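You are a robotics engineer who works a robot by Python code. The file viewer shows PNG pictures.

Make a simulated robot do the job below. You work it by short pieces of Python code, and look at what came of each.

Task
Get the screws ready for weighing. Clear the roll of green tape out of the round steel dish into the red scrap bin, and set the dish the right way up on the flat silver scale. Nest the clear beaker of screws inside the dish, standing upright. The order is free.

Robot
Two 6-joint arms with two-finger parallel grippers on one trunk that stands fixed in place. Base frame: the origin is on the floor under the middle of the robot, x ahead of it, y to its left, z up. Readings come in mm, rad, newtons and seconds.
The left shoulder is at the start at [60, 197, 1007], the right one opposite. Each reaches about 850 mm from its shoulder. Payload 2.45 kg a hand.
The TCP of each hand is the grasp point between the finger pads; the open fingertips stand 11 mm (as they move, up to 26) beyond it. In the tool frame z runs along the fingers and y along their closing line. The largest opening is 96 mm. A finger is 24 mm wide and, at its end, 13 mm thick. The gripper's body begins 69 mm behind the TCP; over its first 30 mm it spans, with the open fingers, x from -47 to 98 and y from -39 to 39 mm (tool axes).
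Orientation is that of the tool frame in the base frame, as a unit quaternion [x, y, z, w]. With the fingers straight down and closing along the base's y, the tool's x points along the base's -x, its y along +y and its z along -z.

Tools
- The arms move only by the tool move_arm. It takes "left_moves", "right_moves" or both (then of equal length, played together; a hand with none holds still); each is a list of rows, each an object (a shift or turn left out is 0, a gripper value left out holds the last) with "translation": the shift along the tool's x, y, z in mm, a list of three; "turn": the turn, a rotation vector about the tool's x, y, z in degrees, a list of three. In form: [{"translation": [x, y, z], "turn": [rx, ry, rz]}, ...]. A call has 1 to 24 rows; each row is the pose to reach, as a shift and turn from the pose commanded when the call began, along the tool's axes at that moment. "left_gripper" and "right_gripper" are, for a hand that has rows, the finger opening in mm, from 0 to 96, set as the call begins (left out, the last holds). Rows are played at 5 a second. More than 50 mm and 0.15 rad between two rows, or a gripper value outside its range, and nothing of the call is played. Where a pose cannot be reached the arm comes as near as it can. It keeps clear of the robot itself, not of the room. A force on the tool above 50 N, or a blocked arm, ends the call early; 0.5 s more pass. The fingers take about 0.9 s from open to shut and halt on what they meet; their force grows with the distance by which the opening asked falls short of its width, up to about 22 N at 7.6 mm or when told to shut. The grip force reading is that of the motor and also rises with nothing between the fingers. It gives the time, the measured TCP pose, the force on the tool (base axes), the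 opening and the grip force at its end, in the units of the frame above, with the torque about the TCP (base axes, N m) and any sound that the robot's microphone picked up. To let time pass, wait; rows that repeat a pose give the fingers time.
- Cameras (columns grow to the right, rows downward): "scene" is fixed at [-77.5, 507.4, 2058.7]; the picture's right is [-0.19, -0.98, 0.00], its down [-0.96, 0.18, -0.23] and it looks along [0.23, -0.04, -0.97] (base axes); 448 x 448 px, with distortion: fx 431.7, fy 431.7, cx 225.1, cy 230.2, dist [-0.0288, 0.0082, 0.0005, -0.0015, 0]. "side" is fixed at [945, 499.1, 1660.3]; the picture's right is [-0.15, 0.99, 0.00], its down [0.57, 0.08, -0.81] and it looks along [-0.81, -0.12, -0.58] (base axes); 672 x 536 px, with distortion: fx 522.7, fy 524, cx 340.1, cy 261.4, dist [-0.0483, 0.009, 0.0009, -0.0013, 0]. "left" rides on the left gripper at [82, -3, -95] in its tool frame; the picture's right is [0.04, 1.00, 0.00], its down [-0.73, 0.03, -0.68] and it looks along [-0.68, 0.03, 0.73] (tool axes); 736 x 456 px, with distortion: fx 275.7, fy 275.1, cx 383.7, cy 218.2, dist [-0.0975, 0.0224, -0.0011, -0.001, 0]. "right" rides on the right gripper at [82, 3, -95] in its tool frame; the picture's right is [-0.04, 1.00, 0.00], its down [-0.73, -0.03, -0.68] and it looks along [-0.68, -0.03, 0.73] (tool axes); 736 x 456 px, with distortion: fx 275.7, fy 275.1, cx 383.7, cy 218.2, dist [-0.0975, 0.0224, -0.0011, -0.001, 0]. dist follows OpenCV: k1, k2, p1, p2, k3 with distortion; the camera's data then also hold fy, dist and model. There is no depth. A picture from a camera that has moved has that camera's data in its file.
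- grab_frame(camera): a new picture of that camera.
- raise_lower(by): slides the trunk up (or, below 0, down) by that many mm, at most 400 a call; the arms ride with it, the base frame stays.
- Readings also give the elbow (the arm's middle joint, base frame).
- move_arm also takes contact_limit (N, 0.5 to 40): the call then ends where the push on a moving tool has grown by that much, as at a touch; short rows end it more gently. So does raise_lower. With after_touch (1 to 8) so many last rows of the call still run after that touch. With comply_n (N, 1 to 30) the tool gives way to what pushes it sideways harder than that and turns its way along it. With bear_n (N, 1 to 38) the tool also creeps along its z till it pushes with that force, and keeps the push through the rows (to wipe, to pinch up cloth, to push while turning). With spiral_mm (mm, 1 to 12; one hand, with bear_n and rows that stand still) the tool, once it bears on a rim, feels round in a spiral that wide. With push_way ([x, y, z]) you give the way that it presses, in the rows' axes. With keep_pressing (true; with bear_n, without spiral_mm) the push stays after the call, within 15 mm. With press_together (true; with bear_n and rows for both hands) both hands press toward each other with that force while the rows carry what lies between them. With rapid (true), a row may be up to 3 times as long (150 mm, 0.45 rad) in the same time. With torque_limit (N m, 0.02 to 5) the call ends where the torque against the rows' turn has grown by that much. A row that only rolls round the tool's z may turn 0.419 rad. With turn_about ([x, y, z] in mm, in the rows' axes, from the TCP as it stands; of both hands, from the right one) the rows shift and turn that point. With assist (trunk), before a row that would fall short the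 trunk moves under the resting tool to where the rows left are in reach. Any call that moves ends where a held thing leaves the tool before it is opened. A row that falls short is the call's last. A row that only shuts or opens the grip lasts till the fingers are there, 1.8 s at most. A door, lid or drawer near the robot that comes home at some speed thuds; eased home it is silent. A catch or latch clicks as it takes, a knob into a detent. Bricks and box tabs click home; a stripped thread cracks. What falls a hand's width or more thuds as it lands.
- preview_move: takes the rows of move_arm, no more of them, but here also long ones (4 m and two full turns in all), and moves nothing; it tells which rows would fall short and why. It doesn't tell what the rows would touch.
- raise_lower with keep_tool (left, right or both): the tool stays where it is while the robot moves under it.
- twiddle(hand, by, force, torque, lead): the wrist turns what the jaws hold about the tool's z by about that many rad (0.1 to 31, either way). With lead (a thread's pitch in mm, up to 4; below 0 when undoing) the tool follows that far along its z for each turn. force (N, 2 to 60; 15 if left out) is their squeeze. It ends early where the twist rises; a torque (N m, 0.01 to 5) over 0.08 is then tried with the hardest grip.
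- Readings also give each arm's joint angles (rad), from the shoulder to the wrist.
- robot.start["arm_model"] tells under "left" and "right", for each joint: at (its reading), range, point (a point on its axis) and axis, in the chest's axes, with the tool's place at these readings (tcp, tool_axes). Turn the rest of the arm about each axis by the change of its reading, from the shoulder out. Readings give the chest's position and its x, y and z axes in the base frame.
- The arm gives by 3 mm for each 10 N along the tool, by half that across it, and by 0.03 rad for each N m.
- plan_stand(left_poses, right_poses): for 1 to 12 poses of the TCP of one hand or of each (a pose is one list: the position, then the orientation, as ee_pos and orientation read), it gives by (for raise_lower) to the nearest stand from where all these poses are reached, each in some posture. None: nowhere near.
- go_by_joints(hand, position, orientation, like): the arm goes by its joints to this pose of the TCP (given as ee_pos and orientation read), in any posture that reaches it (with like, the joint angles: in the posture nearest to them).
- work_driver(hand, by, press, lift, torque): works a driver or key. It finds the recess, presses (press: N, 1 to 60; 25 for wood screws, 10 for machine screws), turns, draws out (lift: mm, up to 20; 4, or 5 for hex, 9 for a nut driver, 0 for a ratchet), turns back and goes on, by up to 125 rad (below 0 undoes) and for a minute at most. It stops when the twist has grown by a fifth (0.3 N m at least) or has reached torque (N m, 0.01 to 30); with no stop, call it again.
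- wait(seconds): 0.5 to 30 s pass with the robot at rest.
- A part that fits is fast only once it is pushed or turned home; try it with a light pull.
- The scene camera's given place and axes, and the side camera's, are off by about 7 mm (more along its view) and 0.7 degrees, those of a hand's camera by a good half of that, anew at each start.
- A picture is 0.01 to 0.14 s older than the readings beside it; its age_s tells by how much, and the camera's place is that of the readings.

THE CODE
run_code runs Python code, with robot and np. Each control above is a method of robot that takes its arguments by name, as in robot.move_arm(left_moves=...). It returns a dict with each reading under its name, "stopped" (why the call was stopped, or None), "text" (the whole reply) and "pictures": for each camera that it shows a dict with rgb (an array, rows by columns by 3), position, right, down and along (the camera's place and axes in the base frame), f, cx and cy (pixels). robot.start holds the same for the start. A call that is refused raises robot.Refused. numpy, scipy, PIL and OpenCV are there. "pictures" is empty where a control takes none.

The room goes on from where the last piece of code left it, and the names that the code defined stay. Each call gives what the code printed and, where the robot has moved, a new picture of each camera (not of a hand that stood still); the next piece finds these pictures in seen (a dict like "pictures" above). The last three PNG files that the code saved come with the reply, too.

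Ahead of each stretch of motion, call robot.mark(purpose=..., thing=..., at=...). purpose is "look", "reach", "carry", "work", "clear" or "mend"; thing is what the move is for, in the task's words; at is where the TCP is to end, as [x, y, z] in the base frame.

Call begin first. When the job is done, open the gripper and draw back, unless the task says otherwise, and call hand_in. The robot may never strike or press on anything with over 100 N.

Request:
begin()

```text
The code runs in /workdir/runs/start0.
time_s: 0.0
left_ee_pos: [300.8, 443.1, 1242.8]
left_orientation: [0.0, 1.0, 0.0, 0.0]
left_contact_force: [0.6, 0.5, 0.6]
left_ft_torque: [-0.01, -0.01, 0.02]
left_finger_gap: 96.1
left_grip_force: 0.0
left_joint angles: [0.302, -0.03, 0.0, 1.052, -0.367, 1.984, -0.473]
left_elbow: [84.0, 317.9, 1320.4]
right_ee_pos: [369.1, 32.2, 1212.6]
right_orientation: [0.0, 1.0, 0.0, -0.001]
right_contact_force: [0.9, -0.9, -0.9]
right_ft_torque: [-0.01, 0.0, 0.0]
right_finger_gap: 95.8
right_grip_force: 0.0
right_joint angles: [-0.866, 0.508, 0.0, 1.014, -0.236, 1.881, 0.824]
right_elbow: [184.1, -152.2, 1314.9]
trunk travel left (down, up): [-482.0, 108.0]
chest position: [1.5, -0.4, 1005.3]
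chest axes: [[1.0, 0.0, -0.0004], [0.0, 1.0, 0.0], [0.0004, 0.0, 1.0]]
at 0 s; pictures: scene, right, left, side
```

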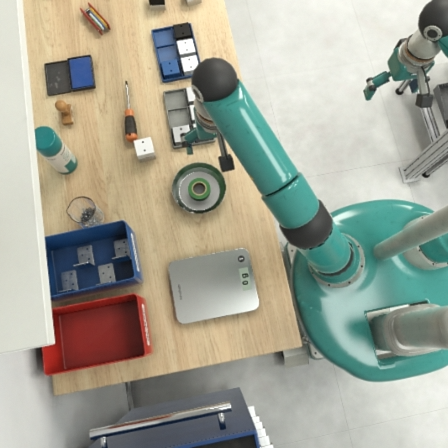

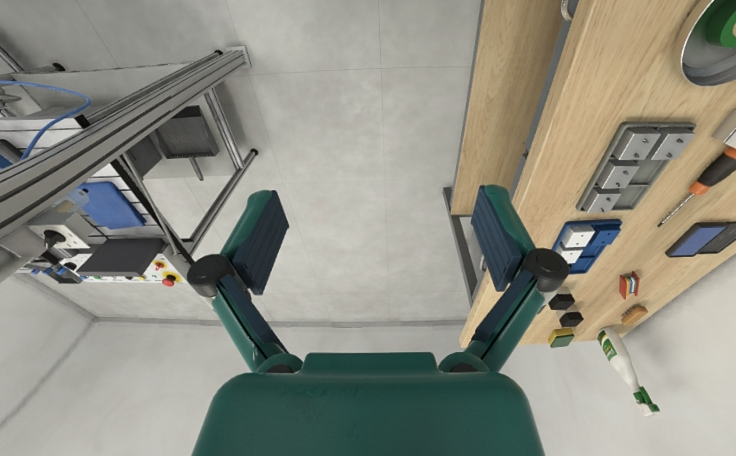

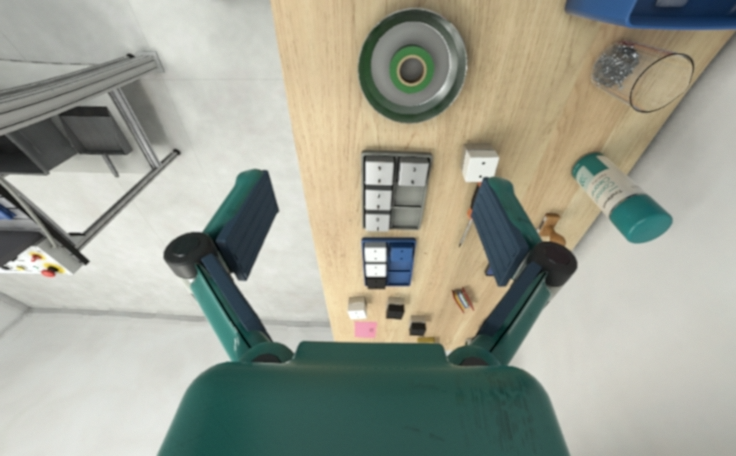

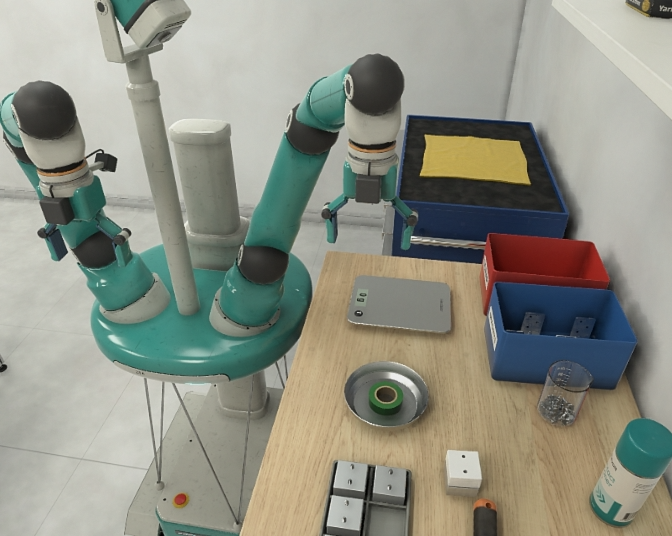

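```python
import cv2, json
from PIL import Image
from scipy.spatial.transform import Rotation as Rot
S=robot.start
print(S.keys())
for k,p in S['pictures'].items():
    print(k,{a:(b if a!='rgb' else b.shape) for a,b in p.items()})
print(S['arm_model'])
def crop(p,box,s,name):
    im=Image.fromarray(p['rgb']).crop(box)
    im=im.resize((im.width*s,im.height*s),Image.BICUBIC); im.save(name)
P0=S['pictures']
crop(P0['side'],(320,210,672,536),3,'a.png')
crop(P0['scene'],(20,140,280,400),4,'b.png')
crop(P0['left'],(330,0,736,250),3,'c.png')
```

```text
dict_keys(['stopped', 'text', 'time_s', 'left_ee_pos', 'left_orientation', 'left_contact_force', 'left_ft_torque', 'left_finger_gap', 'left_grip_force', 'left_joint angles', 'left_elbow', 'right_ee_pos', 'right_orientation', 'right_contact_force', 'right_ft_torque', 'right_finger_gap', 'right_grip_force', 'right_joint angles', 'right_elbow', 'trunk travel left (down, up)', 'chest position', 'chest axes', 'pictures', 'arm_model'])
scene {'position': array([ -77.5,  507.4, 2058.7]), 'right': array([-0.189, -0.982,  0.   ]), 'down': array([-0.9552,  0.1839, -0.232 ]), 'along': array([ 0.2278, -0.0439, -0.9727]), 'f': 431.7, 'cx': 225.1, 'cy': 230.2, 'fy': 431.7, 'dist': array([-0.0288,  0.0082,  0.0005, -0.0015,  0.    ]), 'model': 'radial', 'age_s': 0.03, 'rgb': (448, 448, 3)}
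right {'position': array([ 285.8,   35.1, 1310.2]), 'right': array([ 4.090e-02,  9.992e-01, -2.000e-04]), 'down': array([ 0.7339, -0.03  ,  0.6786]), 'along': array([ 0.6779, -0.028 , -0.7345]), 'f': 275.7, 'cx': 383.7, 'cy': 218.2, 'fy': 275.1, 'dist': array([-0.0975,  0.0224, -0.0011, -0.001 ,  0.    ]), 'model': 'radial', 'age_s': 0.043, 'rgb': (456, 736, 3)}
left {'position': array([ 217.8,  439.9, 1336.1]), 'right': array([-3.870e-02,  9.993e-01, -1.000e-04]), 'down': array([0.7338, 0.0286, 0.6788]), 'along': array([ 0.6783,  0.0262, -0.7343]), 'f': 275.7, 'cx': 383.7, 'cy': 218.2, 'fy': 275.1, 'dist': array([-0.0975,  0.0224, -0.0011, -0.001 ,  0.    ]), 'model': 'radial', 'age_s': 0.021, 'rgb': (456, 736, 3)}
side {'position': array([ 945. ,  499.1, 1660.3]), 'right': array([-0.1455,  0.9894,  0.    ]), 'down': array([ 0.5745,  0.0845, -0.8141]), 'along': array([-0.8055, -0.1184, -0.5807]), 'f': 522.7, 'cx': 340.1, 'cy': 261.4, 'fy': 524.0, 'dist': array([-0.0483,  0.009 ,  0.0009, -0.0013,  0.    ]), 'model': 'radial', 'age_s': 0.028, 'rgb': (536, 672, 3)}
{'left': {'at': [0.30247, -0.0295, 0.0, 1.05313, -0.36565, 1.98357, -0.47316], 'range': [[-2.25147, 2.25147], [-1.46608, 2.05949], [0.0, 0.0], [0.03491, 2.56563], [-2.86234, 2.86234], [-2.00713, 2.00713], [-3.00197, 3.00197]], 'point': [[59.7, 142.9, -147.0], [59.6, 197.2, 1.5], [56.8, 230.8, 96.1], [84.0, 319.4, 314.3], [140.7, 362.7, 381.3], [298.8, 443.7, 459.2], [298.8, 443.7, 389.2]], 'axis': [[-0.0003, 0.3429, 0.9394], [-0.2977, 0.8968, -0.3274], [0.0, 0.0, 0.0], [-0.2977, 0.8968, -0.3274], [-0.8151, -0.4173, -0.4019], [-0.4557, 0.8901, 0.0], [-0.0006, -0.0004, 1.0]], 'slides': [False, False, False, False, False, False, False], 'tcp': [298.9, 443.7, 237.6], 'tool_axes': [[-1.0, -0.0001, -0.0006], [-0.0001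, 1.0, 0.0004], [0.0006, 0.0004, -1.0]]}, 'right': {'at': [-0.86516, 0.50737, 0.0, 1.01473, -0.23544, 1.88216, 0.8231], 'range': [[-2.25147, 2.25147], [-1.46608, 2.05949], [0.0, 0.0], [0.03491, 2.56563], [-2.86234, 2.86234], [-2.00713, 2.00713], [-3.00197, 3.00197]], 'point': [[59.7, -143.0, -147.0], [59.6, -197.2, 1.5], [91.2, -192.4, 96.7], [185.1, -153.2, 310.8], [243.1, -102.9, 371.6], [368.7, 32.4, 431.1], [368.7, 32.4, 361.1]], 'axis': [[0.0003, 0.3429, -0.9394], [-0.7613, 0.6091, 0.2221], [0.0, 0.0, 0.0], [-0.7613, 0.6091, 0.2221], [0.6476, 0.6976, 0.3066], [-0.7329, 0.6803, 0.0001], [0.0001, 0.0003, -1.0]], 'slides': [False, False, False, False, False, False, False], 'tcp': [368.7, 32.5, 209.5], 'tool_axes': [[-1.0, 0.0006, -0.0001], [0.0006, 1.0, 0.0003], [0.0001, 0.0003, -1.0]]}}
at 0 s; pictures: a.png, b.png, c.png
```

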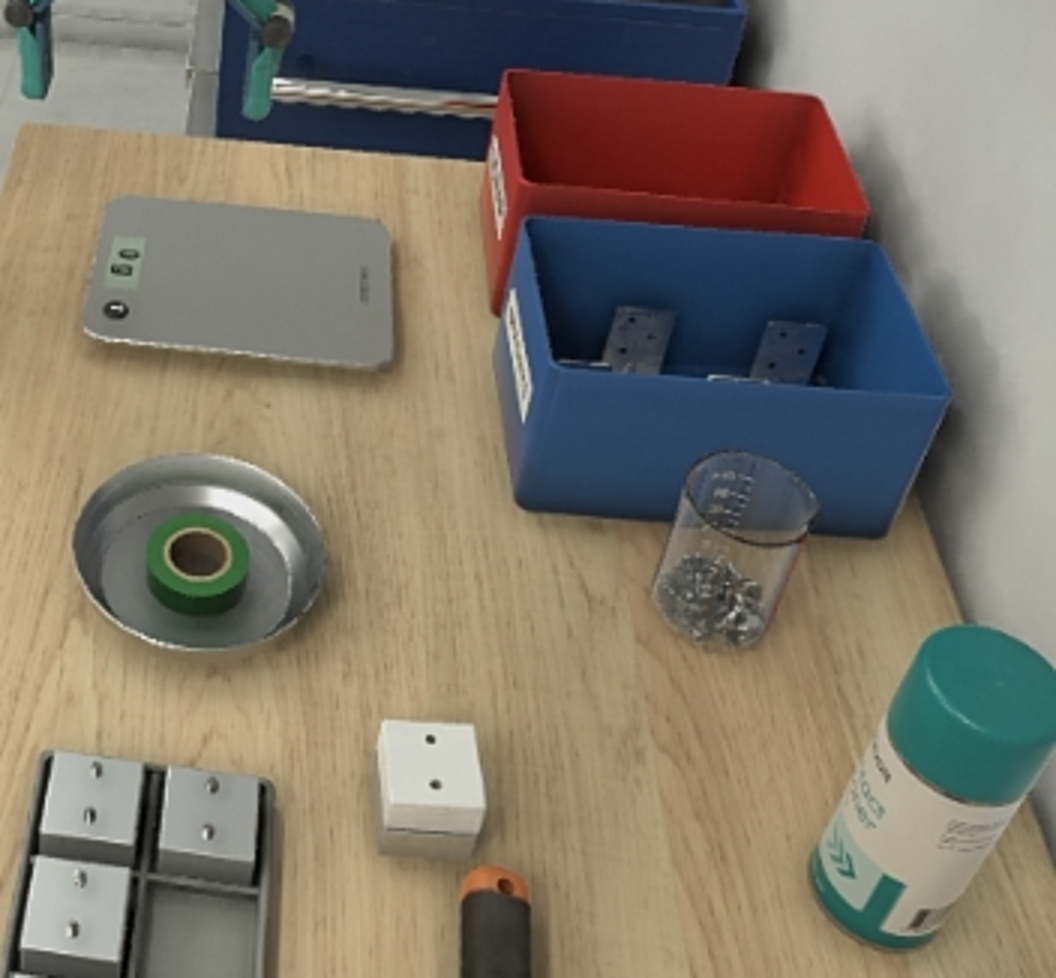

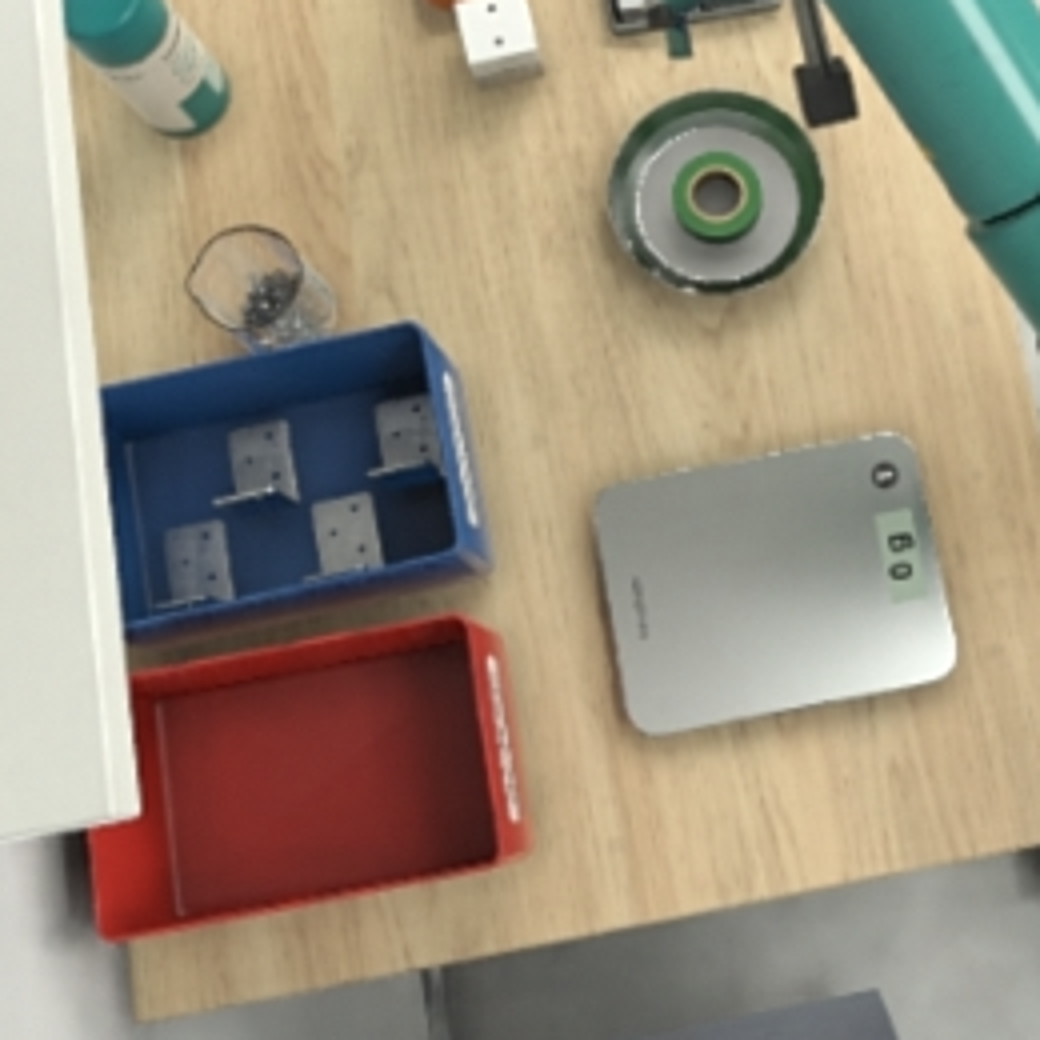

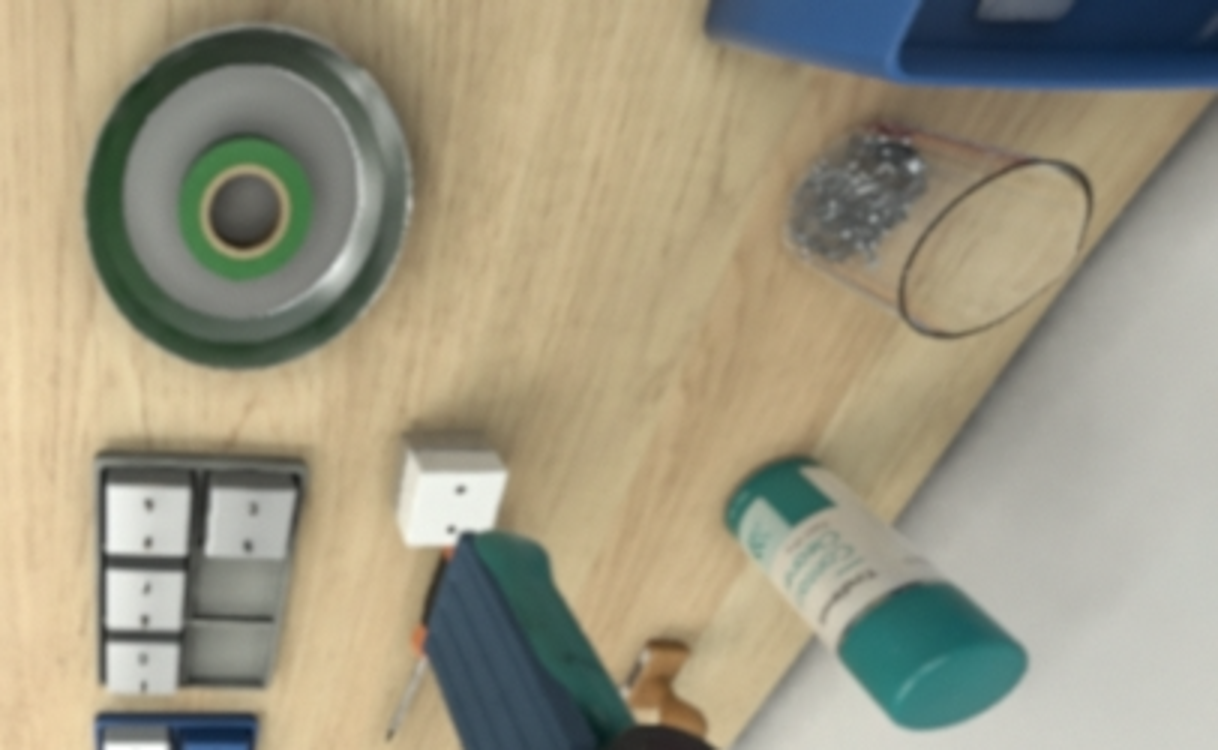

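```python
def Kmat(p): return np.array([[p['f'],0,p['cx']],[0,p['fy'],p['cy']],[0,0,1.]])
def Rc(p): return np.array([p['right'],p['down'],p['along']])
def ray(p,uv):
    n=cv2.undistortPointsIter(np.array([[uv]],float),Kmat(p),np.array(p['dist']),None,None,(cv2.TERM_CRITERIA_COUNT|cv2.TERM_CRITERIA_EPS,100,1e-9))[0,0]
    d=Rc(p).T@np.array([n[0],n[1],1]); return np.array(p['position'],float),d/np.linalg.norm(d)
def proj(p,X):
    X=np.atleast_2d(np.array(X,float)); c=(X-p['position'])@Rc(p).T
    uv,_=cv2.projectPoints(c,np.zeros(3),np.zeros(3),Kmat(p),np.array(p['dist'])); return uv[:,0]
def onz(p,uv,z):
    o,d=ray(p,uv); return o+d*(z-o[2])/d[2]
def tri(obs):
    A=np.zeros((3,3));b=np.zeros(3);rs=[ray(p,uv) for p,uv in obs]
    for o,d in rs:
        M=np.eye(3)-np.outer(d,d);A+=M;b+=M@o
    X=np.linalg.solve(A,b)
    return X.round(1),[round(float(np.linalg.norm(np.cross(X-o,d))),1) for o,d in rs]
sd=lambda u,v:(P0['side'],((u+.5)/3-.5+320,(v+.5)/3-.5+210))
sc=lambda u,v:(P0['scene'],((u+.5)/4-.5+20,(v+.5)/4-.5+140))
lf=lambda u,v:(P0['left'],((u+.5)/3-.5+330,(v+.5)/3-.5))
print('tape top',tri([sd(197,553),sc(716,192),lf(245,210)]))
print('cube hole1',tri([sd(430,739),sc(499,41),lf(460,490)]))
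print('cube hole2',tri([sd(435,784),sc(492,9),lf(452,529)]))
print('dish rim ctr',tri([sd(199,550),sc(716,191),lf(249,198)]))
print('beaker rim',tri([sd(749,497),sc(247,278),lf(993,247)]))
print('tare btn',tri([sd(116,309),sc(883,475)]))
print('blue corner',tri([sd(555,366),sc(415,323),lf(897,78)]))
print('blue corner2',tri([sd(524,218),sc(461,553)]))
print('red c1',tri([sd(523,183),sc(465,617)]))
print('red c2',tri([sd(505,70),sc(499,864)]))
print('red c3',tri([sd(818,95),sc(100,940)]))
print('table corner',tri([sd(22,124),(P0['scene'],(302,347))]))
crop(P0['side'],(500,0,672,200),4,'a.png')
crop(P0['right'],(520,0,736,240),4,'b.png')
crop(P0['scene'],(0,0,448,448),2,'c.png')
```

```text
tape top (array([318.3, 492.1, 925. ]), [3.3, 13.4, 10.2])
cube hole1 (array([446.7, 621.3, 949.3]), [4.3, 12.2, 9.3])
cube hole2 (array([472. , 623.1, 949. ]), [4.3, 11.7, 8.6])
dish rim ctr (array([315.9, 492.8, 925.7]), [3.0, 13.3, 10.5])
beaker rim (array([292.7, 802.6, 989.7]), [5.3, 10.6, 7.1])
tare btn (array([105.1, 422.9, 924.7]), [8.0, 8.0])
blue corner (array([ 235. ,  693.8, 1023.2]), [5.4, 9.9, 6.3])
blue corner2 (array([  89.3,  689.7, 1025.5]), [5.7, 5.7])
red c1 (array([  51. ,  692.5, 1026.5]), [5.8, 5.8])
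red c2 (array([ -92.7,  692.7, 1027.5]), [6.5, 6.5])
red c3 (array([ -92.2,  922.8, 1028.8]), [6.2, 6.2])
table corner (array([-150.1,  310.7,  899.3]), [6.7, 6.7])
at 0 s; pictures: a.png, b.png, c.png
```

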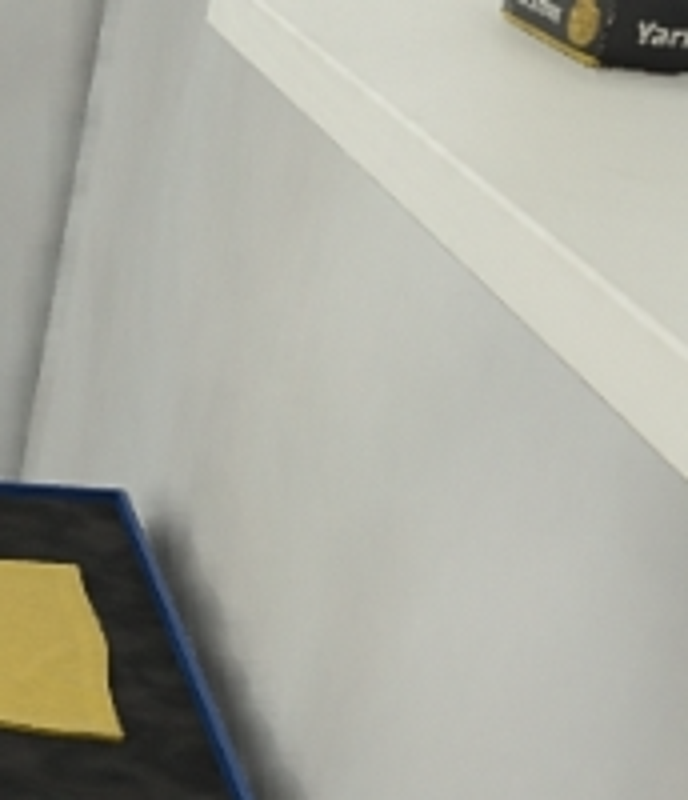

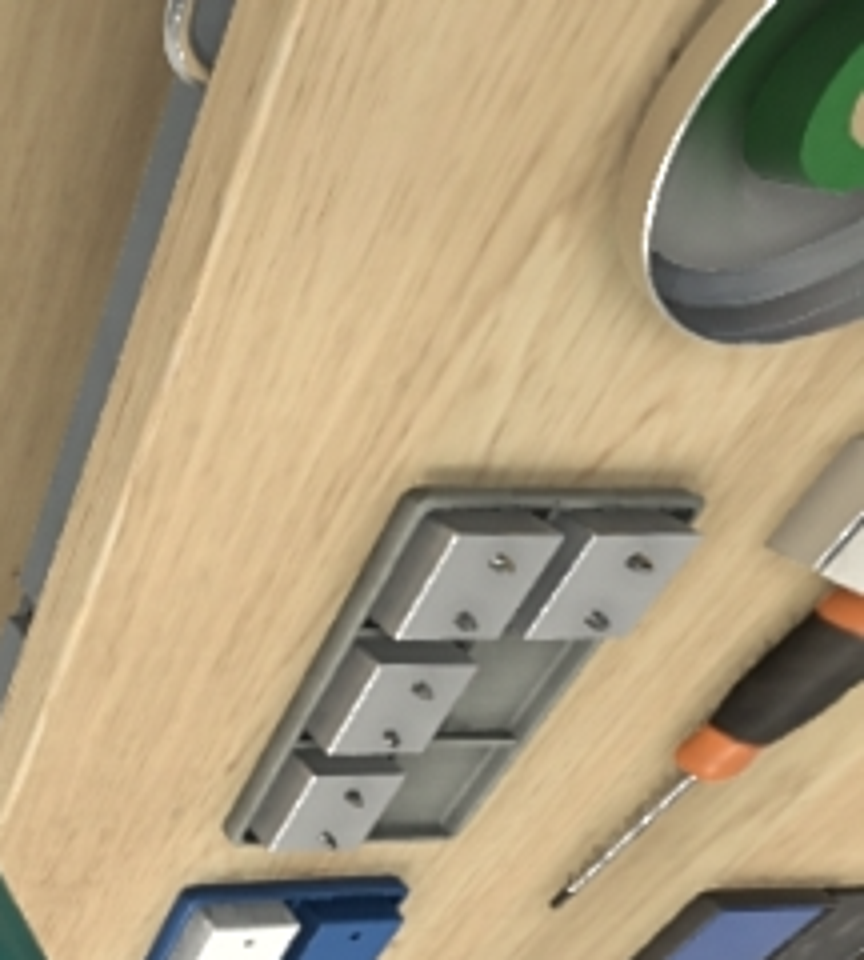

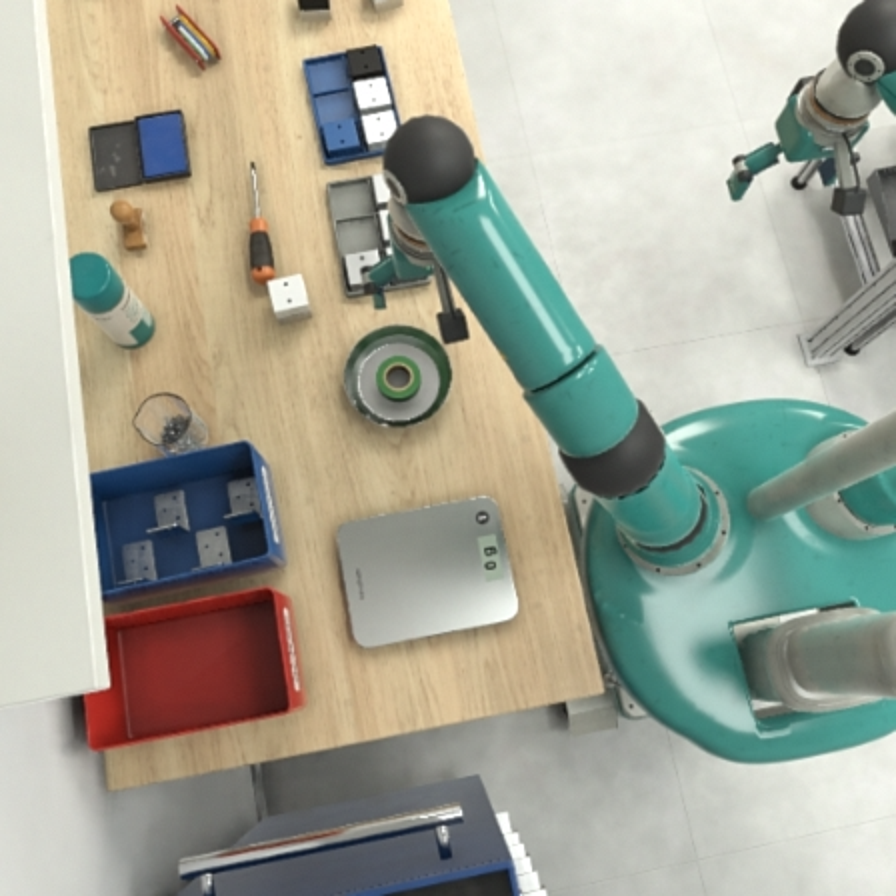

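```python
from scipy.optimize import least_squares
rt=lambda u,v:(P0['right'],((u+.5)/4-.5+520,(v+.5)/4-.5))
sc2=lambda u,v:(P0['scene'],((u+.5)/2-.5,(v+.5)/2-.5))
for k in P0: P0[k]['name']=k
print('shelf corner',tri([(P0['side'],(551.5,4.7)),(P0['scene'],(54.6,343))]))
PTS={
'tape':[sd(197,553),sc(716,192),lf(245,210)],
'h1':[sd(430,739),sc(499,41),lf(460,490)],
'h2':[sd(435,784),sc(492,9),lf(452,529)],
'tare':[sd(116,309),sc(883,475)],
'b1':[sd(555,366),sc(415,323),lf(897,78)],
'b2':[sd(524,218),sc(461,553)],
'r1':[sd(523,183),sc(465,617)],
'r2':[sd(505,70),sc(499,864)],
'r3':[sd(818,95),sc(100,940)],
'p1':[sd(96,769),lf(149,504),rt(501,563)],
'p2':[sd(89,815),lf(148,542),rt(465,621)],
'p3':[sd(212,785),lf(253,509),rt(639,562),sc2(361,267)],
'p4':[sd(208,831),lf(248,546),rt(596,621)],
'p5':[sd(80,879),lf(145,588),rt(422,690)],
'p6':[sd(72,929),lf(144,620),rt(392,739)],
'sdtip':[sc2(253,163),lf(389,737),rt(553,905)],
'tc':[sd(22,124),sc2(604,693)],
}
def corr(p,c):
    q=dict(p); R=Rc(p)   # correction in the camera's own axes
    q['position']=np.array(p['position'])+R.T@c[:3]
    R2=Rot.from_rotvec(c[3:]).as_matrix()@R
    q['right'],q['down'],q['along']=R2; return q
CAMS=['scene','side','left','right']
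def BA(PTS,known={}):
    names=list(PTS); x0=np.concatenate([np.zeros(24)]+[tri(PTS[n])[0] if n not in known else known[n][0] for n in names])
    def res(x):
        r=[]
        for i,c in enumerate(CAMS):
            s=1 if i<2 else .55
            r+=list(x[6*i:6*i+3]/(np.array([4,4,7])*s))+list(x[6*i+3:6*i+6]/np.radians(.45*s))
        for j,n in enumerate(names):
            X=x[24+3*j:27+3*j]
            for p,uv in PTS[n]:
                i=CAMS.index(p['name']); r+=list((proj(corr(p,x[6*i:6*i+6]),X)[0]-uv)/0.6)
            if n in known: r+=list((X-known[n][0])/known[n][1])
        return np.array(r)
    s=least_squares(res,x0,loss='soft_l1',x_scale='jac')
    C={c:s.x[6*i:6*i+6] for i,c in enumerate(CAMS)}
    for c in C: print(c,C[c][:3].round(1),np.degrees(C[c][3:]).round(2))
    X={n:s.x[24+3*j:27+3*j] for j,n in enumerate(names)}
    for n in names: print(n,X[n].round(1),[np.round(proj(corr(p,C[p['name']]),X[n])[0]-uv,1).tolist() for p,uv in PTS[n]])
    return C,X
C,X=BA(PTS)
crop(P0['side'],(300,150,440,270),7,'a.png')
crop(P0['side'],(335,350,445,440),9,'b.png')
crop(P0['side'],(520,345,620,440),9,'c.png')
```

```text
shelf corner (array([ -50.1,  714.6, 1511.3]), [1.2, 1.2])
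scene [ 2.  -0.9 -1.8] [-0.14 -0.88 -0.11]
side [-2.5  0.8 -1. ] [ 0.06  0.14 -0.2 ]
left [0.8 1.  1.7] [ 0.27 -0.03  0.03]
right [ 0.3 -1.6 -2.7] [-0.17 -0.17  0.19]
tape [320.6 483.4 924.5] [[-0.2, 0.0], [0.4, 0.1], [0.3, 0.1]]
h1 [448.6 612.2 951. ] [[-0.2, 0.1], [-0.0, -0.0], [0.2, 0.0]]
h2 [474.  614.1 950.8] [[-0.0, -0.0], [-0.3, -0.2], [-0.1, -0.1]]
tare [105.  409.9 921.2] [[0.2, 0.0], [0.3, -0.1]]
b1 [ 238.5  684.  1026. ] [[0.3, -0.1], [-0.0, -0.6], [-0.1, -0.2]]
b2 [  91.2  678.9 1021.7] [[-0.3, 0.0], [-0.4, 0.0]]
r1 [  52.7  681.7 1022.6] [[-0.2, 0.0], [-0.3, 0.0]]
r2 [ -91.8  682.3 1023. ] [[0.2, -0.0], [0.2, -0.0]]
r3 [ -89.5  912.4 1023.5] [[0.1, -0.0], [0.2, 0.0]]
p1 [477.5 443.2 932.9] [[0.0, 0.1], [-0.1, 0.2], [0.1, -0.2]]
p2 [503.8 443.2 932.9] [[0.1, 0.1], [-0.2, 0.1], [0.1, -0.1]]
p3 [478.3 503.5 933. ] [[0.1, -0.0], [0.2, 0.2], [-0.1, 0.2], [1.6, 3.0]]
p4 [504.3 503.  932.9] [[-0.1, 0.1], [0.0, 0.2], [0.1, -0.2]]
p5 [538.1 443.  932.8] [[-0.1, -0.1], [0.2, -0.1], [-0.1, 0.1]]
p6 [563.8 442.9 933.2] [[-0.0, -0.0], [0.1, -0.1], [-0.1, 0.1]]
sdtip [701.2 637.8 906. ] [[-0.5, -0.1], [-0.5, -0.0], [0.1, -0.1]]
tc [-150.5  297.9  896.6] [[-0.1, -0.0], [-0.1, 0.0]]
at 0 s; pictures: a.png, b.png, c.png
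```

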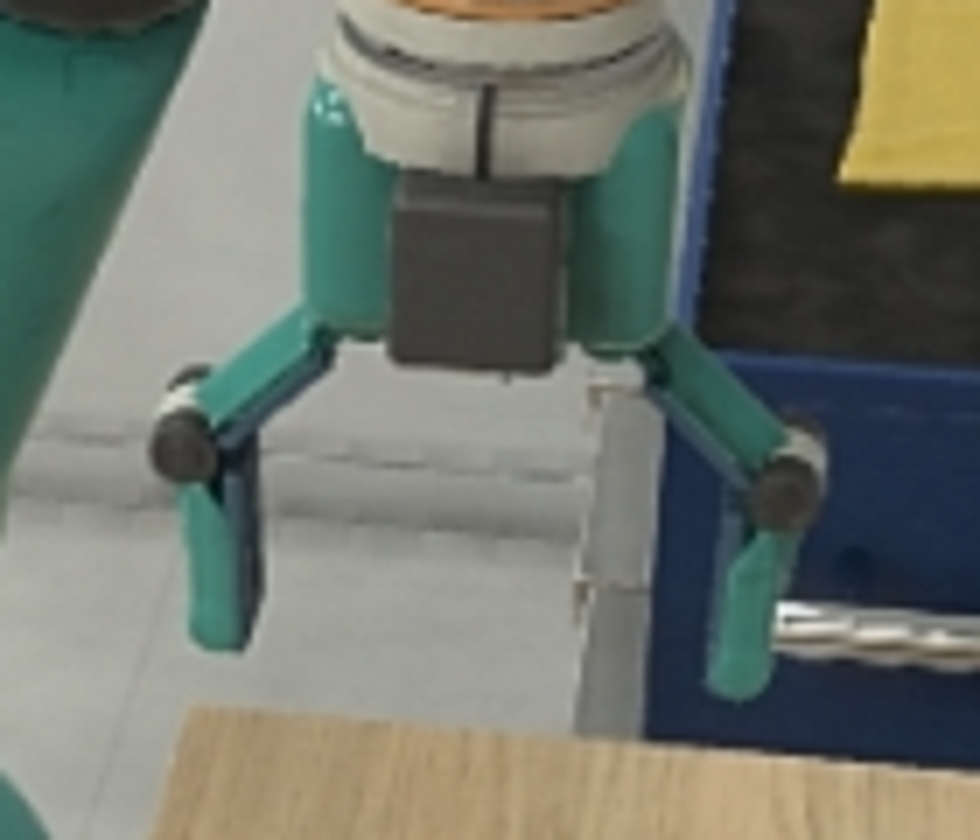

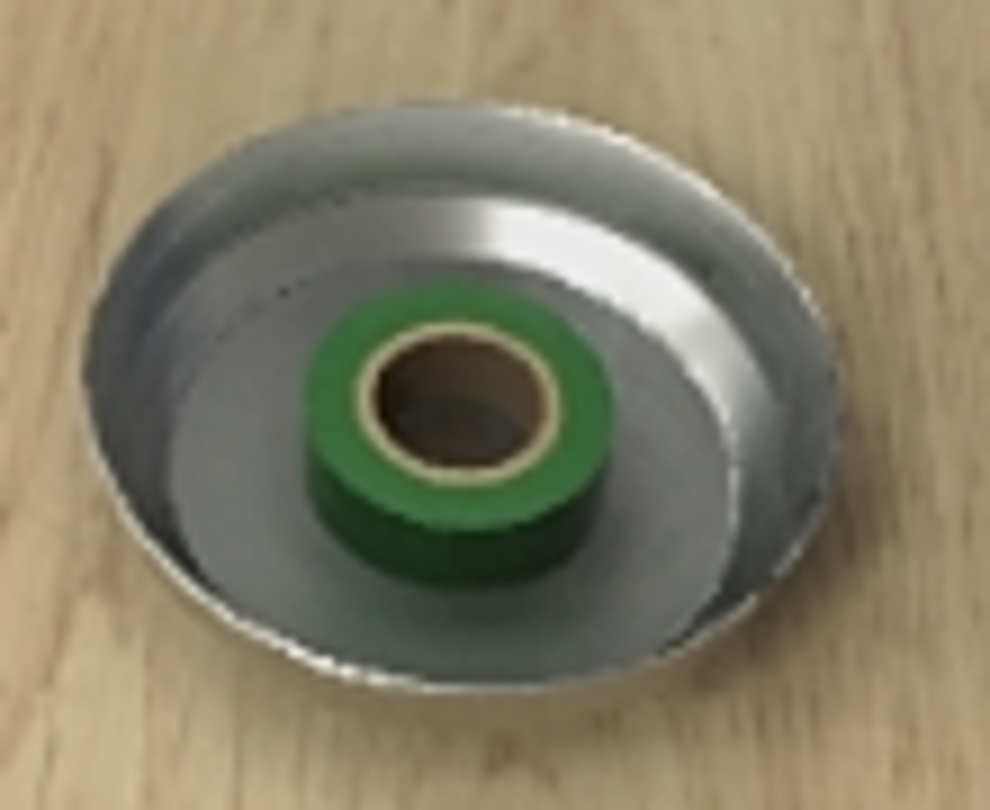

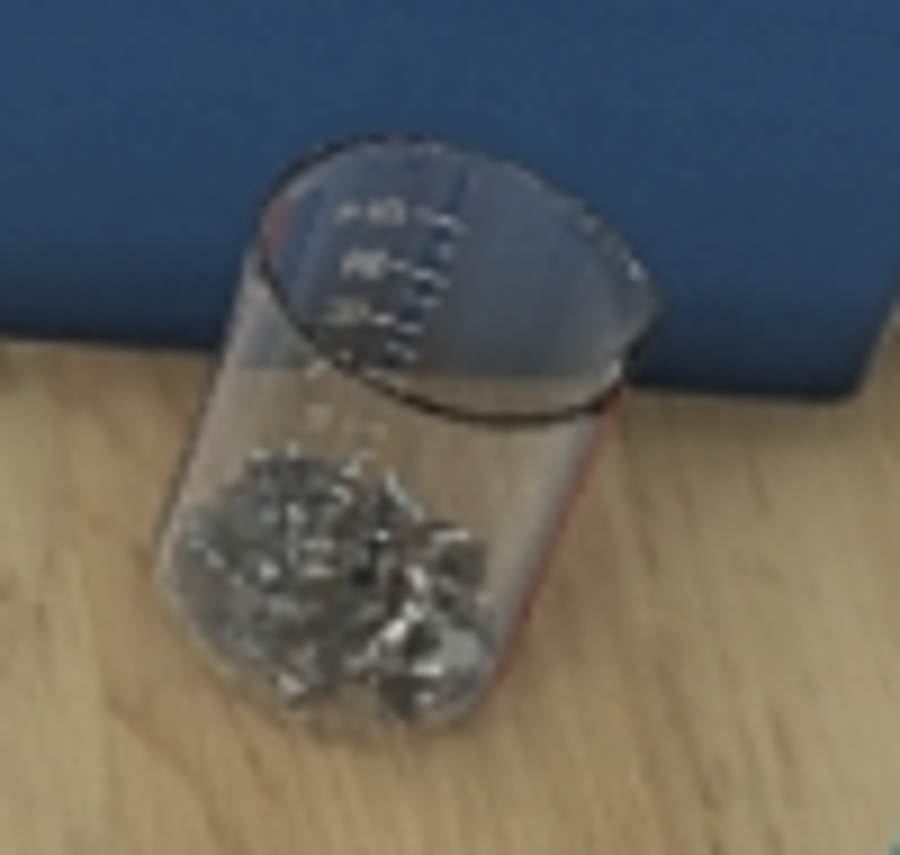

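```python
PTS['p3']=PTS['p3'][:3]
def cp(p): return corr(p,C[p['name']])
def mk(p,x0,y0,s): return lambda u,v:(p,((u+.5)/s-.5+x0,(v+.5)/s-.5+y0))
def fitc(obs,c0,fixz=None):
    def res(x):
        z=x[2] if fixz is None else fixz
        return [np.linalg.norm(onz(cp(p),uv,z)[:2]-x[:2])-x[3] for p,uv in obs]
    s=least_squares(res,c0); return s.x.round(1),np.round(s.fun,1)
ctri=lambda obs:tri([(cp(p),uv) for p,uv in obs])
coz=lambda o,z:onz(cp(o[0]),o[1],z).round(1)
d9=mk(P0['side'],335,350,9); b9=mk(P0['side'],520,345,9); g7=mk(P0['side'],300,150,7)
print('dish rim',fitc([d9(83,370),d9(450,100),d9(842,410),d9(480,695),d9(200,600),d9(700,178),d9(760,595),d9(200,175),
  lf(85,215),lf(250,22),lf(412,200),lf(240,368),lf(140,75),lf(360,310),
  sc(609,195),sc(716,89),sc(823,190),sc(716,294),rt(646,240),rt(740,343),rt(720,72)],[320,483,925,70]))
print('dish floor',fitc([d9(170,480),d9(738,490),d9(420,258),d9(280,292),d9(650,322),
  lf(123,200),lf(245,63),lf(363,195),lf(240,319),sc(636,200),sc(716,280)],[320,483,905,50]))
print('tape top',fitc([d9(305,400),d9(613,415),d9(455,281),d9(462,529),lf(179,210),lf(313,208),lf(246,137),lf(244,281)],[320,483,925,28]))
print('tape bottom z',[ (z,np.linalg.norm(coz(d9(462,590),z)[:2]-X['tape'][:2]).round(1)) for z in (900,903,906,909)])
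print('beaker rim',fitc([b9(260,235),b9(390,137),b9(520,420),b9(350,370),b9(300,168),b9(520,175),
  lf(902,295),lf(950,335),lf(1040,161),lf(950,205),lf(1020,307),sc(250,227),sc(303,275),sc(245,331)],[295,792,990,33]))
print('spout',ctri([b9(660,305),sc(186,286)]))
print('beaker base',[coz(b9(*q),902) for q in [(160,570),(370,745),(240,680),(480,700)]],[coz(lf(*q),902) for q in [(786,225),(880,123),(810,165)]])
print('scale')
for q in [(597,495),(650,735),(955,670),(900,432),(750,455),(800,710),(608,610),(938,550)]: print(q,coz(sc(*q),921))
for q in [(250,206),(230,353),(92,265),(393,290)]: print(q,coz(sd(*q),921))
print('display',ctri([sd(145,238),sc(891,604)]),ctri([sd(138,290),sc(875,514)]))
print('logo',ctri([sd(364,285),sc(640,608)]))
print('shelf corner',ctri([(P0['side'],(551.5,4.7)),(P0['scene'],(54.6,343))]))
print('blue bottom',ctri([sd(520,508),lf(708,35)]))
print('can top',ctri([sd(990,680),lf(965,680),sc2(88,276)]))
print('table far corner',coz(sc2(108,789),900))
print('tips',proj(cp(P0['side']),[[300.8,443.1-54,1231.8],[300.8,443.1+54,1231.8]]),g7(222,645)[1],g7(738,690)[1])
```

```text
dish rim (array([320.7, 484.4, 931.8,  74.1]), array([ 0.9,  0.5,  0.7,  1.3,  1.4,  0.3,  0.8, -0.4,  0.4,  0.4, -0.3,
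       -0.4, -0.4, -2.7, -0.9, -0.3, -0.1,  0.9, -0.4,  0.9, -2.9]))
dish floor (array([321.5, 484. , 903.8,  57.6]), array([-0.5, -0.5, -0.9,  0.2,  0.8,  0.3,  0.2, -0.1,  0.5, -0.2,  0.2]))
tape top (array([321.3, 483.8, 925. ,  31.1]), array([-0.9, -0.2,  0.2,  0.3,  0.1, -0.5,  0.5,  0.5]))
tape bottom z [(900, np.float64(27.0)), (903, np.float64(29.4)), (906, np.float64(31.6)), (909, np.float64(34.0))]
beaker rim (array([296.5, 791.4, 993. ,  34.8]), array([-0.7,  0.9, -0. , -0.3, -1.1, -0.3, -0. , -0.5, -0.2,  0.9,  0.6,
        0.2,  1. , -0.3]))
spout (array([299.1, 830. , 993.5]), [0.1, 0.1])
beaker base [array([296.2, 758. , 902. ]), array([334.1, 792.3, 902. ]), array([321.7, 769.6, 902. ]), array([320.5, 815.9, 902. ])] [array([312.4, 761.9, 902. ]), array([264.2, 784.8, 902. ]), array([284.6, 759.8, 902. ])]
scale
(597, 495) [128.3 600.2 921. ]
(650, 735) [-32.6 592.5 921. ]
(955, 670) [-30.3 390.5 921. ]
(900, 432) [131.5 393.4 921. ]
(750, 455) [135.4 495.4 921. ]
(800, 710) [-35.8 494.6 921. ]
(608, 610) [ 51.8 605.7 921. ]
(938, 550) [ 48.7 385.  921. ]
(250, 206) [-29.6 498.3 921. ]
(230, 353) [139.2 492.7 921. ]
(92, 265) [ 58.5 386.2 921. ]
(393, 290) [ 56.2 605.9 921. ]
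display (array([ 19.9, 422.1, 919.9]), [0.6, 0.6]) (array([ 80.4, 421.9, 919.8]), [0.8, 0.8])
logo (array([ 49.4, 585.3, 917.7]), [0.2, 0.2])
shelf corner (array([ -48.5,  708.8, 1507.6]), [2.1, 2.1])
blue bottom (array([237.9, 683.8, 902.8]), [0.1, 0.1])
can top (array([ 469.4,  843. , 1071.7]), [1.3, 3.4, 3.0])
table far corner [-142.9  943.5  900. ]
tips [[332.8246157  239.83475659]
 [405.27225062 245.47158119]] (331.2857142857143, 241.71428571428572) (405.0, 248.14285714285714)
at 0 s; pictures: none, as the robot has not moved
```

```python
AM=S['arm_model']['left']; q0=np.array(AM['at']); rng=np.array(AM['range']); CH=np.array(S['chest position'])
def fk(q,ch=CH):
    R=np.eye(3);t=np.zeros(3);pts=[]
    for i in range(7):
        a=np.array(AM['axis'][i]);p=np.array(AM['point'][i]);pts.append(R@p+t+ch)
        if i==2: continue
        Ri=Rot.from_rotvec(a/np.linalg.norm(a)*(q[i]-q0[i])).as_matrix()
        t=R@(p-Ri@p)+t;R=R@Ri
    return R@np.array(AM['tcp'])+t+ch, R@np.array(AM['tool_axes']).T, np.array(pts)
idx=[0,1,3,4,5,6]
def ik(p,R,qi=q0,ch=CH):
    def res(x):
        q=np.zeros(7);q[idx]=x;a,b,_=fk(q,ch)
        return np.r_[a-p,300*Rot.from_matrix(b.T@R).as_rotvec()]
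    s=least_squares(res,np.clip(qi[idx],rng[idx,0]+1e-4,rng[idx,1]-1e-4),bounds=(rng[idx,0],rng[idx,1]));q=np.zeros(7);q[idx]=s.x
    return q,np.linalg.norm(s.fun)
def ori(psi,tilt=0,taz=0):
    "tool x azimuth psi with fingers down; then the wrist leans by tilt toward azimuth taz"
    R=Rot.from_euler('z',psi-180,degrees=True).as_matrix()@np.diag([-1.,1,-1])
    a=np.radians(taz); ax=np.array([-np.sin(a),np.cos(a),0])
    return Rot.from_rotvec(ax*np.radians(tilt)).as_matrix()@R
def uv2(a): return np.array([np.cos(np.radians(a)),np.sin(np.radians(a)),0])
tests={'tape135':([321,484,930],ori(135)),'tape180':([321,484,930],ori(180)),
'bin90':([-20,770,932],ori(90)),'bin90hi':([-20,750,1080],ori(90)),'bin90hi770':([-20,770,1080],ori(90)),
'bin90t':([-20,785,932],ori(90,10,270)),'bin90thi':([-20,770,1080],ori(90,10,270)),
'bin270':([-20,840,932],ori(270,15,270)),'bin270hi':([-20,820,1080],ori(270,20,270)),
'dish45':(np.array([321,484,940])+76*uv2(45),ori(135,18,45)),'scale45':(np.array([52,513,958])+76*uv2(45),ori(135,18,45)),
'beak':([296.5,791.4,962],ori(135,45,315)),'beakhi':([310,775,1040],ori(135,45,315)),
'beak125':([296.5,791.4,962],ori(125,50,305)),'beak125hi':([310,775,1040],ori(125,50,305)),
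'put180':([52,513,981],ori(180,45,0)),'put160':([52,513,981],ori(160,45,340)),'put160hi':([52,513,1040],ori(160,45,340))}
for k,(p,R) in tests.items():
    q,e=ik(np.array(p,float),R); pts=fk(q)[2]
    print(k,q.round(2),round(e,1),'elbow',pts[3].round(),'wrist',pts[5].round(),round(np.linalg.norm(pts[5]-pts[1])))
# wall break of the dish
for z in (910,913,916,919):
    print(z,[round(np.linalg.norm(coz(o,z)[:2]-[321.2,484]),1) for o in [d9(480,196),d9(600,225),d9(700,305),d9(775,420),d9(330,205),lf(385,200),lf(240,342)]])
```

```text
tape135 [ 0.7   0.1   0.    1.93 -0.34  0.91 -1.31] 0.0 elbow [ 114.  352. 1301.] wrist [ 321.  484. 1152.] 414
tape180 [ 0.7   0.1   0.    1.93 -0.34  0.91 -0.52] 0.0 elbow [ 114.  352. 1301.] wrist [ 321.  484. 1152.] 414
bin90 [ 1.62  0.53  0.    0.98 -0.11  1.26 -3.  ] 66.8 elbow [  51.  477. 1194.] wrist [  37.  760. 1147.] 581
bin90hi [ 1.64  0.5   0.    0.51 -0.03  1.76 -3.  ] 77.1 elbow [  48.  471. 1201.] wrist [  32.  742. 1296.] 618
bin90hi770 [ 1.68  0.73  0.    0.03  0.06  1.99 -3.  ] 78.2 elbow [  33.  507. 1135.] wrist [  14.  746. 1293.] 621
bin90t [ 1.62  0.45  0.    1.16 -0.13  0.99 -3.  ] 60.3 elbow [  52.  461. 1216.] wrist [  37.  738. 1142.] 558
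bin90thi [ 1.62  0.35  0.    0.82 -0.09  1.42 -3.  ] 71.9 elbow [  54.  440. 1240.] wrist [  41.  722. 1289.] 597
bin270 [ 1.73  0.68  0.    0.69  0.1   1.17 -0.17] 0.0 elbow [  23.  499. 1151.] wrist [ -20.  783. 1146.] 608
bin270hi [ 1.76  0.56  0.    0.43  0.12  1.47 -0.16] 0.0 elbow [  22.  479. 1186.] wrist [ -20.  744. 1288.] 621
dish45 [ 0.72  0.51  0.    1.21 -0.24  1.51 -1.44] 0.0 elbow [ 207.  411. 1222.] wrist [ 423.  586. 1151.] 551
scale45 [ 1.3   0.09  0.    1.73 -0.26  1.27 -1.98] 0.0 elbow [  78.  369. 1296.] wrist [ 154.  615. 1169.] 458
beak [ 0.88  0.78  0.    0.72 -1.03  1.38 -1.49] 0.0 elbow [ 227.  458. 1140.] wrist [ 407.  681. 1119.] 606
beakhi [ 0.8   0.78  0.    0.47 -1.02  1.57 -1.67] 0.0 elbow [ 242.  446. 1143.] wrist [ 421.  664. 1197.] 620
beak125 [ 0.87  0.64  0.    1.05 -1.19  1.18 -1.39] 0.0 elbow [ 209.  446. 1179.] wrist [ 394.  652. 1104.] 573
beak125hi [ 0.79  0.57  0.    0.93 -1.14  1.32 -1.54] 0.0 elbow [ 210.  428. 1201.] wrist [ 407.  636. 1182.] 586
put180 [ 1.04 -0.03  0.    2.1  -0.84  1.38 -0.59] 0.0 elbow [  73.  332. 1315.] wrist [ 209.  513. 1138.] 373
put160 [ 0.97 -0.15  0.    2.29 -1.03  1.24 -0.69] 0.0 elbow [  53.  301. 1327.] wrist [ 199.  459. 1138.] 324
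put160hi [ 0.92 -0.26  0.    2.18 -0.97  1.4  -0.86] 0.0 elbow [  30.  272. 1333.] wrist [ 199.  459. 1197.] 352
910 [np.float64(68.8), np.float64(69.1), np.float64(65.4), np.float64(65.8), np.float64(69.2), np.float64(66.9), np.float64(68.3)]
913 [np.float64(66.0), np.float64(66.6), np.float64(63.5), np.float64(65.0), np.float64(66.8), np.float64(66.2), np.float64(67.1)]
916 [np.float64(63.2), np.float64(63.9), np.float64(61.7), np.float64(64.3), np.float64(64.2), np.float64(65.6), np.float64(65.9)]
919 [np.float64(60.4), np.float64(61.5), np.float64(59.8), np.float64(63.7), np.float64(61.8), np.float64(64.8), np.float64(64.7)]
at 0 s; pictures: none, as the robot has not moved
```

```python
from scipy.interpolate import PchipInterpolator
CMD=[np.array(S['left_ee_pos'],float),Rot.from_quat(S['left_orientation']).as_matrix()]
def path(way,v=42,w=0.13,ease=True):
    ps=np.array([CMD[0]]+[np.array(p,float) for p,_ in way]); Rs=[CMD[1]]+[R for _,R in way]
    rv=np.array([Rot.from_matrix(CMD[1].T@R).as_rotvec() for R in Rs])
    d=[max(np.linalg.norm(ps[i+1]-ps[i])/v,Rot.from_matrix(Rs[i].T@Rs[i+1]).magnitude()/w,1e-3) for i in range(len(way))]
    t=np.r_[0,np.cumsum(d)]; fp=PchipInterpolator(t,ps); fr=PchipInterpolator(t,rv)
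    for n in range(max(2,int(np.ceil(t[-1]))+(2 if ease else 0)),60):
        wt=np.array([min(1,(i+1)/3,(n-i)/3) if ease else 1 for i in range(n)]); s=np.r_[0,np.cumsum(wt)]/wt.sum()*t[-1]
        Pp=fp(s);Rr=Rot.from_rotvec(fr(s))
        if np.linalg.norm(np.diff(Pp,axis=0),axis=1).max()<49 and (Rr[:-1].inv()*Rr[1:]).magnitude().max()<0.147: break
    return [{'translation':(CMD[1].T@(p-CMD[0])).tolist(),'turn':np.degrees(r).tolist()} for p,r in zip(Pp[1:],fr(s)[1:])]
def show(r):
    print({k:r[k] for k in ['stopped','time_s','left_ee_pos','left_orientation','left_contact_force','left_ft_torque','left_finger_gap','left_grip_force','left_joint angles','chest position'] if k in r})
    for l in r['text'].split('\n'):
        if not l.startswith(('left_','right_','chest','time_s','trunk')): print('  >',l)
def go(way,grip=None,v=42,w=0.13,ease=True,**kw):
    global LAST
    rows=path(way,v,w,ease); assert len(rows)<=24,len(rows)
    if grip is not None: kw['left_gripper']=grip
    r=robot.move_arm(left_moves=rows,**kw); LAST=r
    if r['stopped']: CMD[:]=[np.array(r['left_ee_pos'],float),Rot.from_quat(r['left_orientation']).as_matrix()]
    else: CMD[:]=[np.array(way[-1][0],float),way[-1][1]]
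    print(len(rows),'rows'); show(r); return r
def grip(g,n=1):
    global LAST
    r=robot.move_arm(left_moves=[{'translation':[0,0,0]}]*n,left_gripper=g); LAST=r; show(r); return r
def prev(way,**kw):
    rows=path(way,**kw); print(len(rows),robot.preview_move(left_moves=rows)['text'])
RT=ori(220,20,220)
pre=np.array([321,484,932])-RT[:,2]*70
prev([(pre,RT)])
robot.mark(purpose='reach',thing='roll of green tape',at=[317,481,931])
r=go([(pre,RT)],grip=82)
```

```text
8 every row is in reach
8 rows
{'stopped': None, 'time_s': 2.1, 'left_ee_pos': [301.4, 470.1, 998.2], 'left_orientation': [-0.338, 0.925, 0.057, 0.162], 'left_contact_force': [0.7, -0.7, -0.2], 'left_ft_torque': [0.0, 0.0, -0.02], 'left_finger_gap': 82.1, 'left_grip_force': 0.1, 'left_joint angles': [0.667, -0.248, 0.0, 2.18, -0.415, 0.668, 0.243], 'chest position': [1.4, -0.4, 1005.3]}
  > left joints allow a turn about the tool's z of: [3.142, -2.618]
at 2 s; pictures: scene, left, side
```

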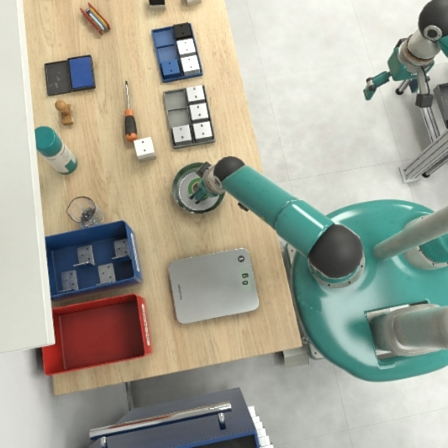

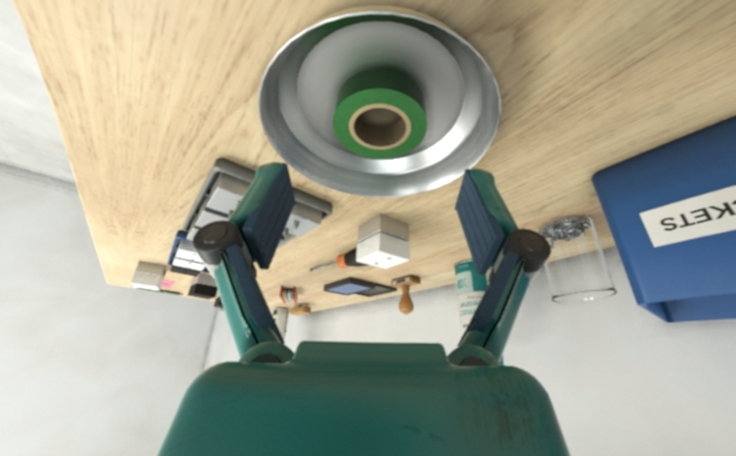

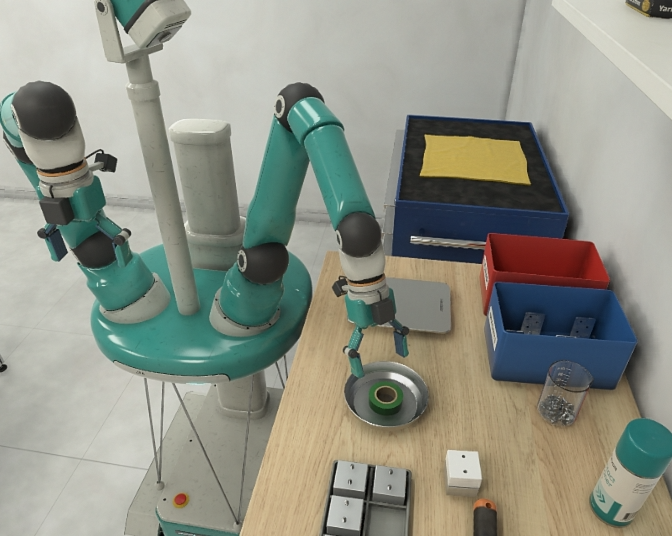

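```python
def snap():
    d={k:dict(v,name=k) for k,v in seen.items()}; return d
P1=snap()
def circ(c,r,n=48): 
    a=np.linspace(0,2*np.pi,n,endpoint=False); return np.c_[c[0]+r*np.cos(a),c[1]+r*np.sin(a),np.full(n,c[2])]
def over(p,box,s,name,sets=[]):
    im=Image.fromarray(p['rgb']).crop(box); im=np.array(im.resize((im.width*s,im.height*s),Image.BICUBIC))
    for Xs in sets:
        for u,v in proj(cp(p),Xs):
            cv2.circle(im,(int(round((u-box[0]+.5)*s-.5)),int(round((v-box[1]+.5)*s-.5))),2,(255,0,0),-1)
    Image.fromarray(im).save(name)
over(P1['left'],(240,0,520,280),4,'a.png',[circ([321,484,931.8],74.1),circ([321.3,484,903.8],57.6),circ([321.3,483.8,925],31.1)])
over(P1['left'],(500,130,736,340),4,'b.png',[circ([296.5,791.4,993],34.8,24),circ([296.5,791.4,902],34.8,24),[X['b1'],[237.9,683.8,902.8]]])
tp=np.array(LAST['left_ee_pos']);Rm=Rot.from_quat(LAST['left_orientation']).as_matrix()
over(P1['side'],(320,260,450,390),8,'c.png',[[tp+Rm@np.array([x,y,16]) for x in(-12,12) for y in(-41,41,-54,54)]])
```

```text
at 2 s; pictures: a.png, b.png, c.png
```

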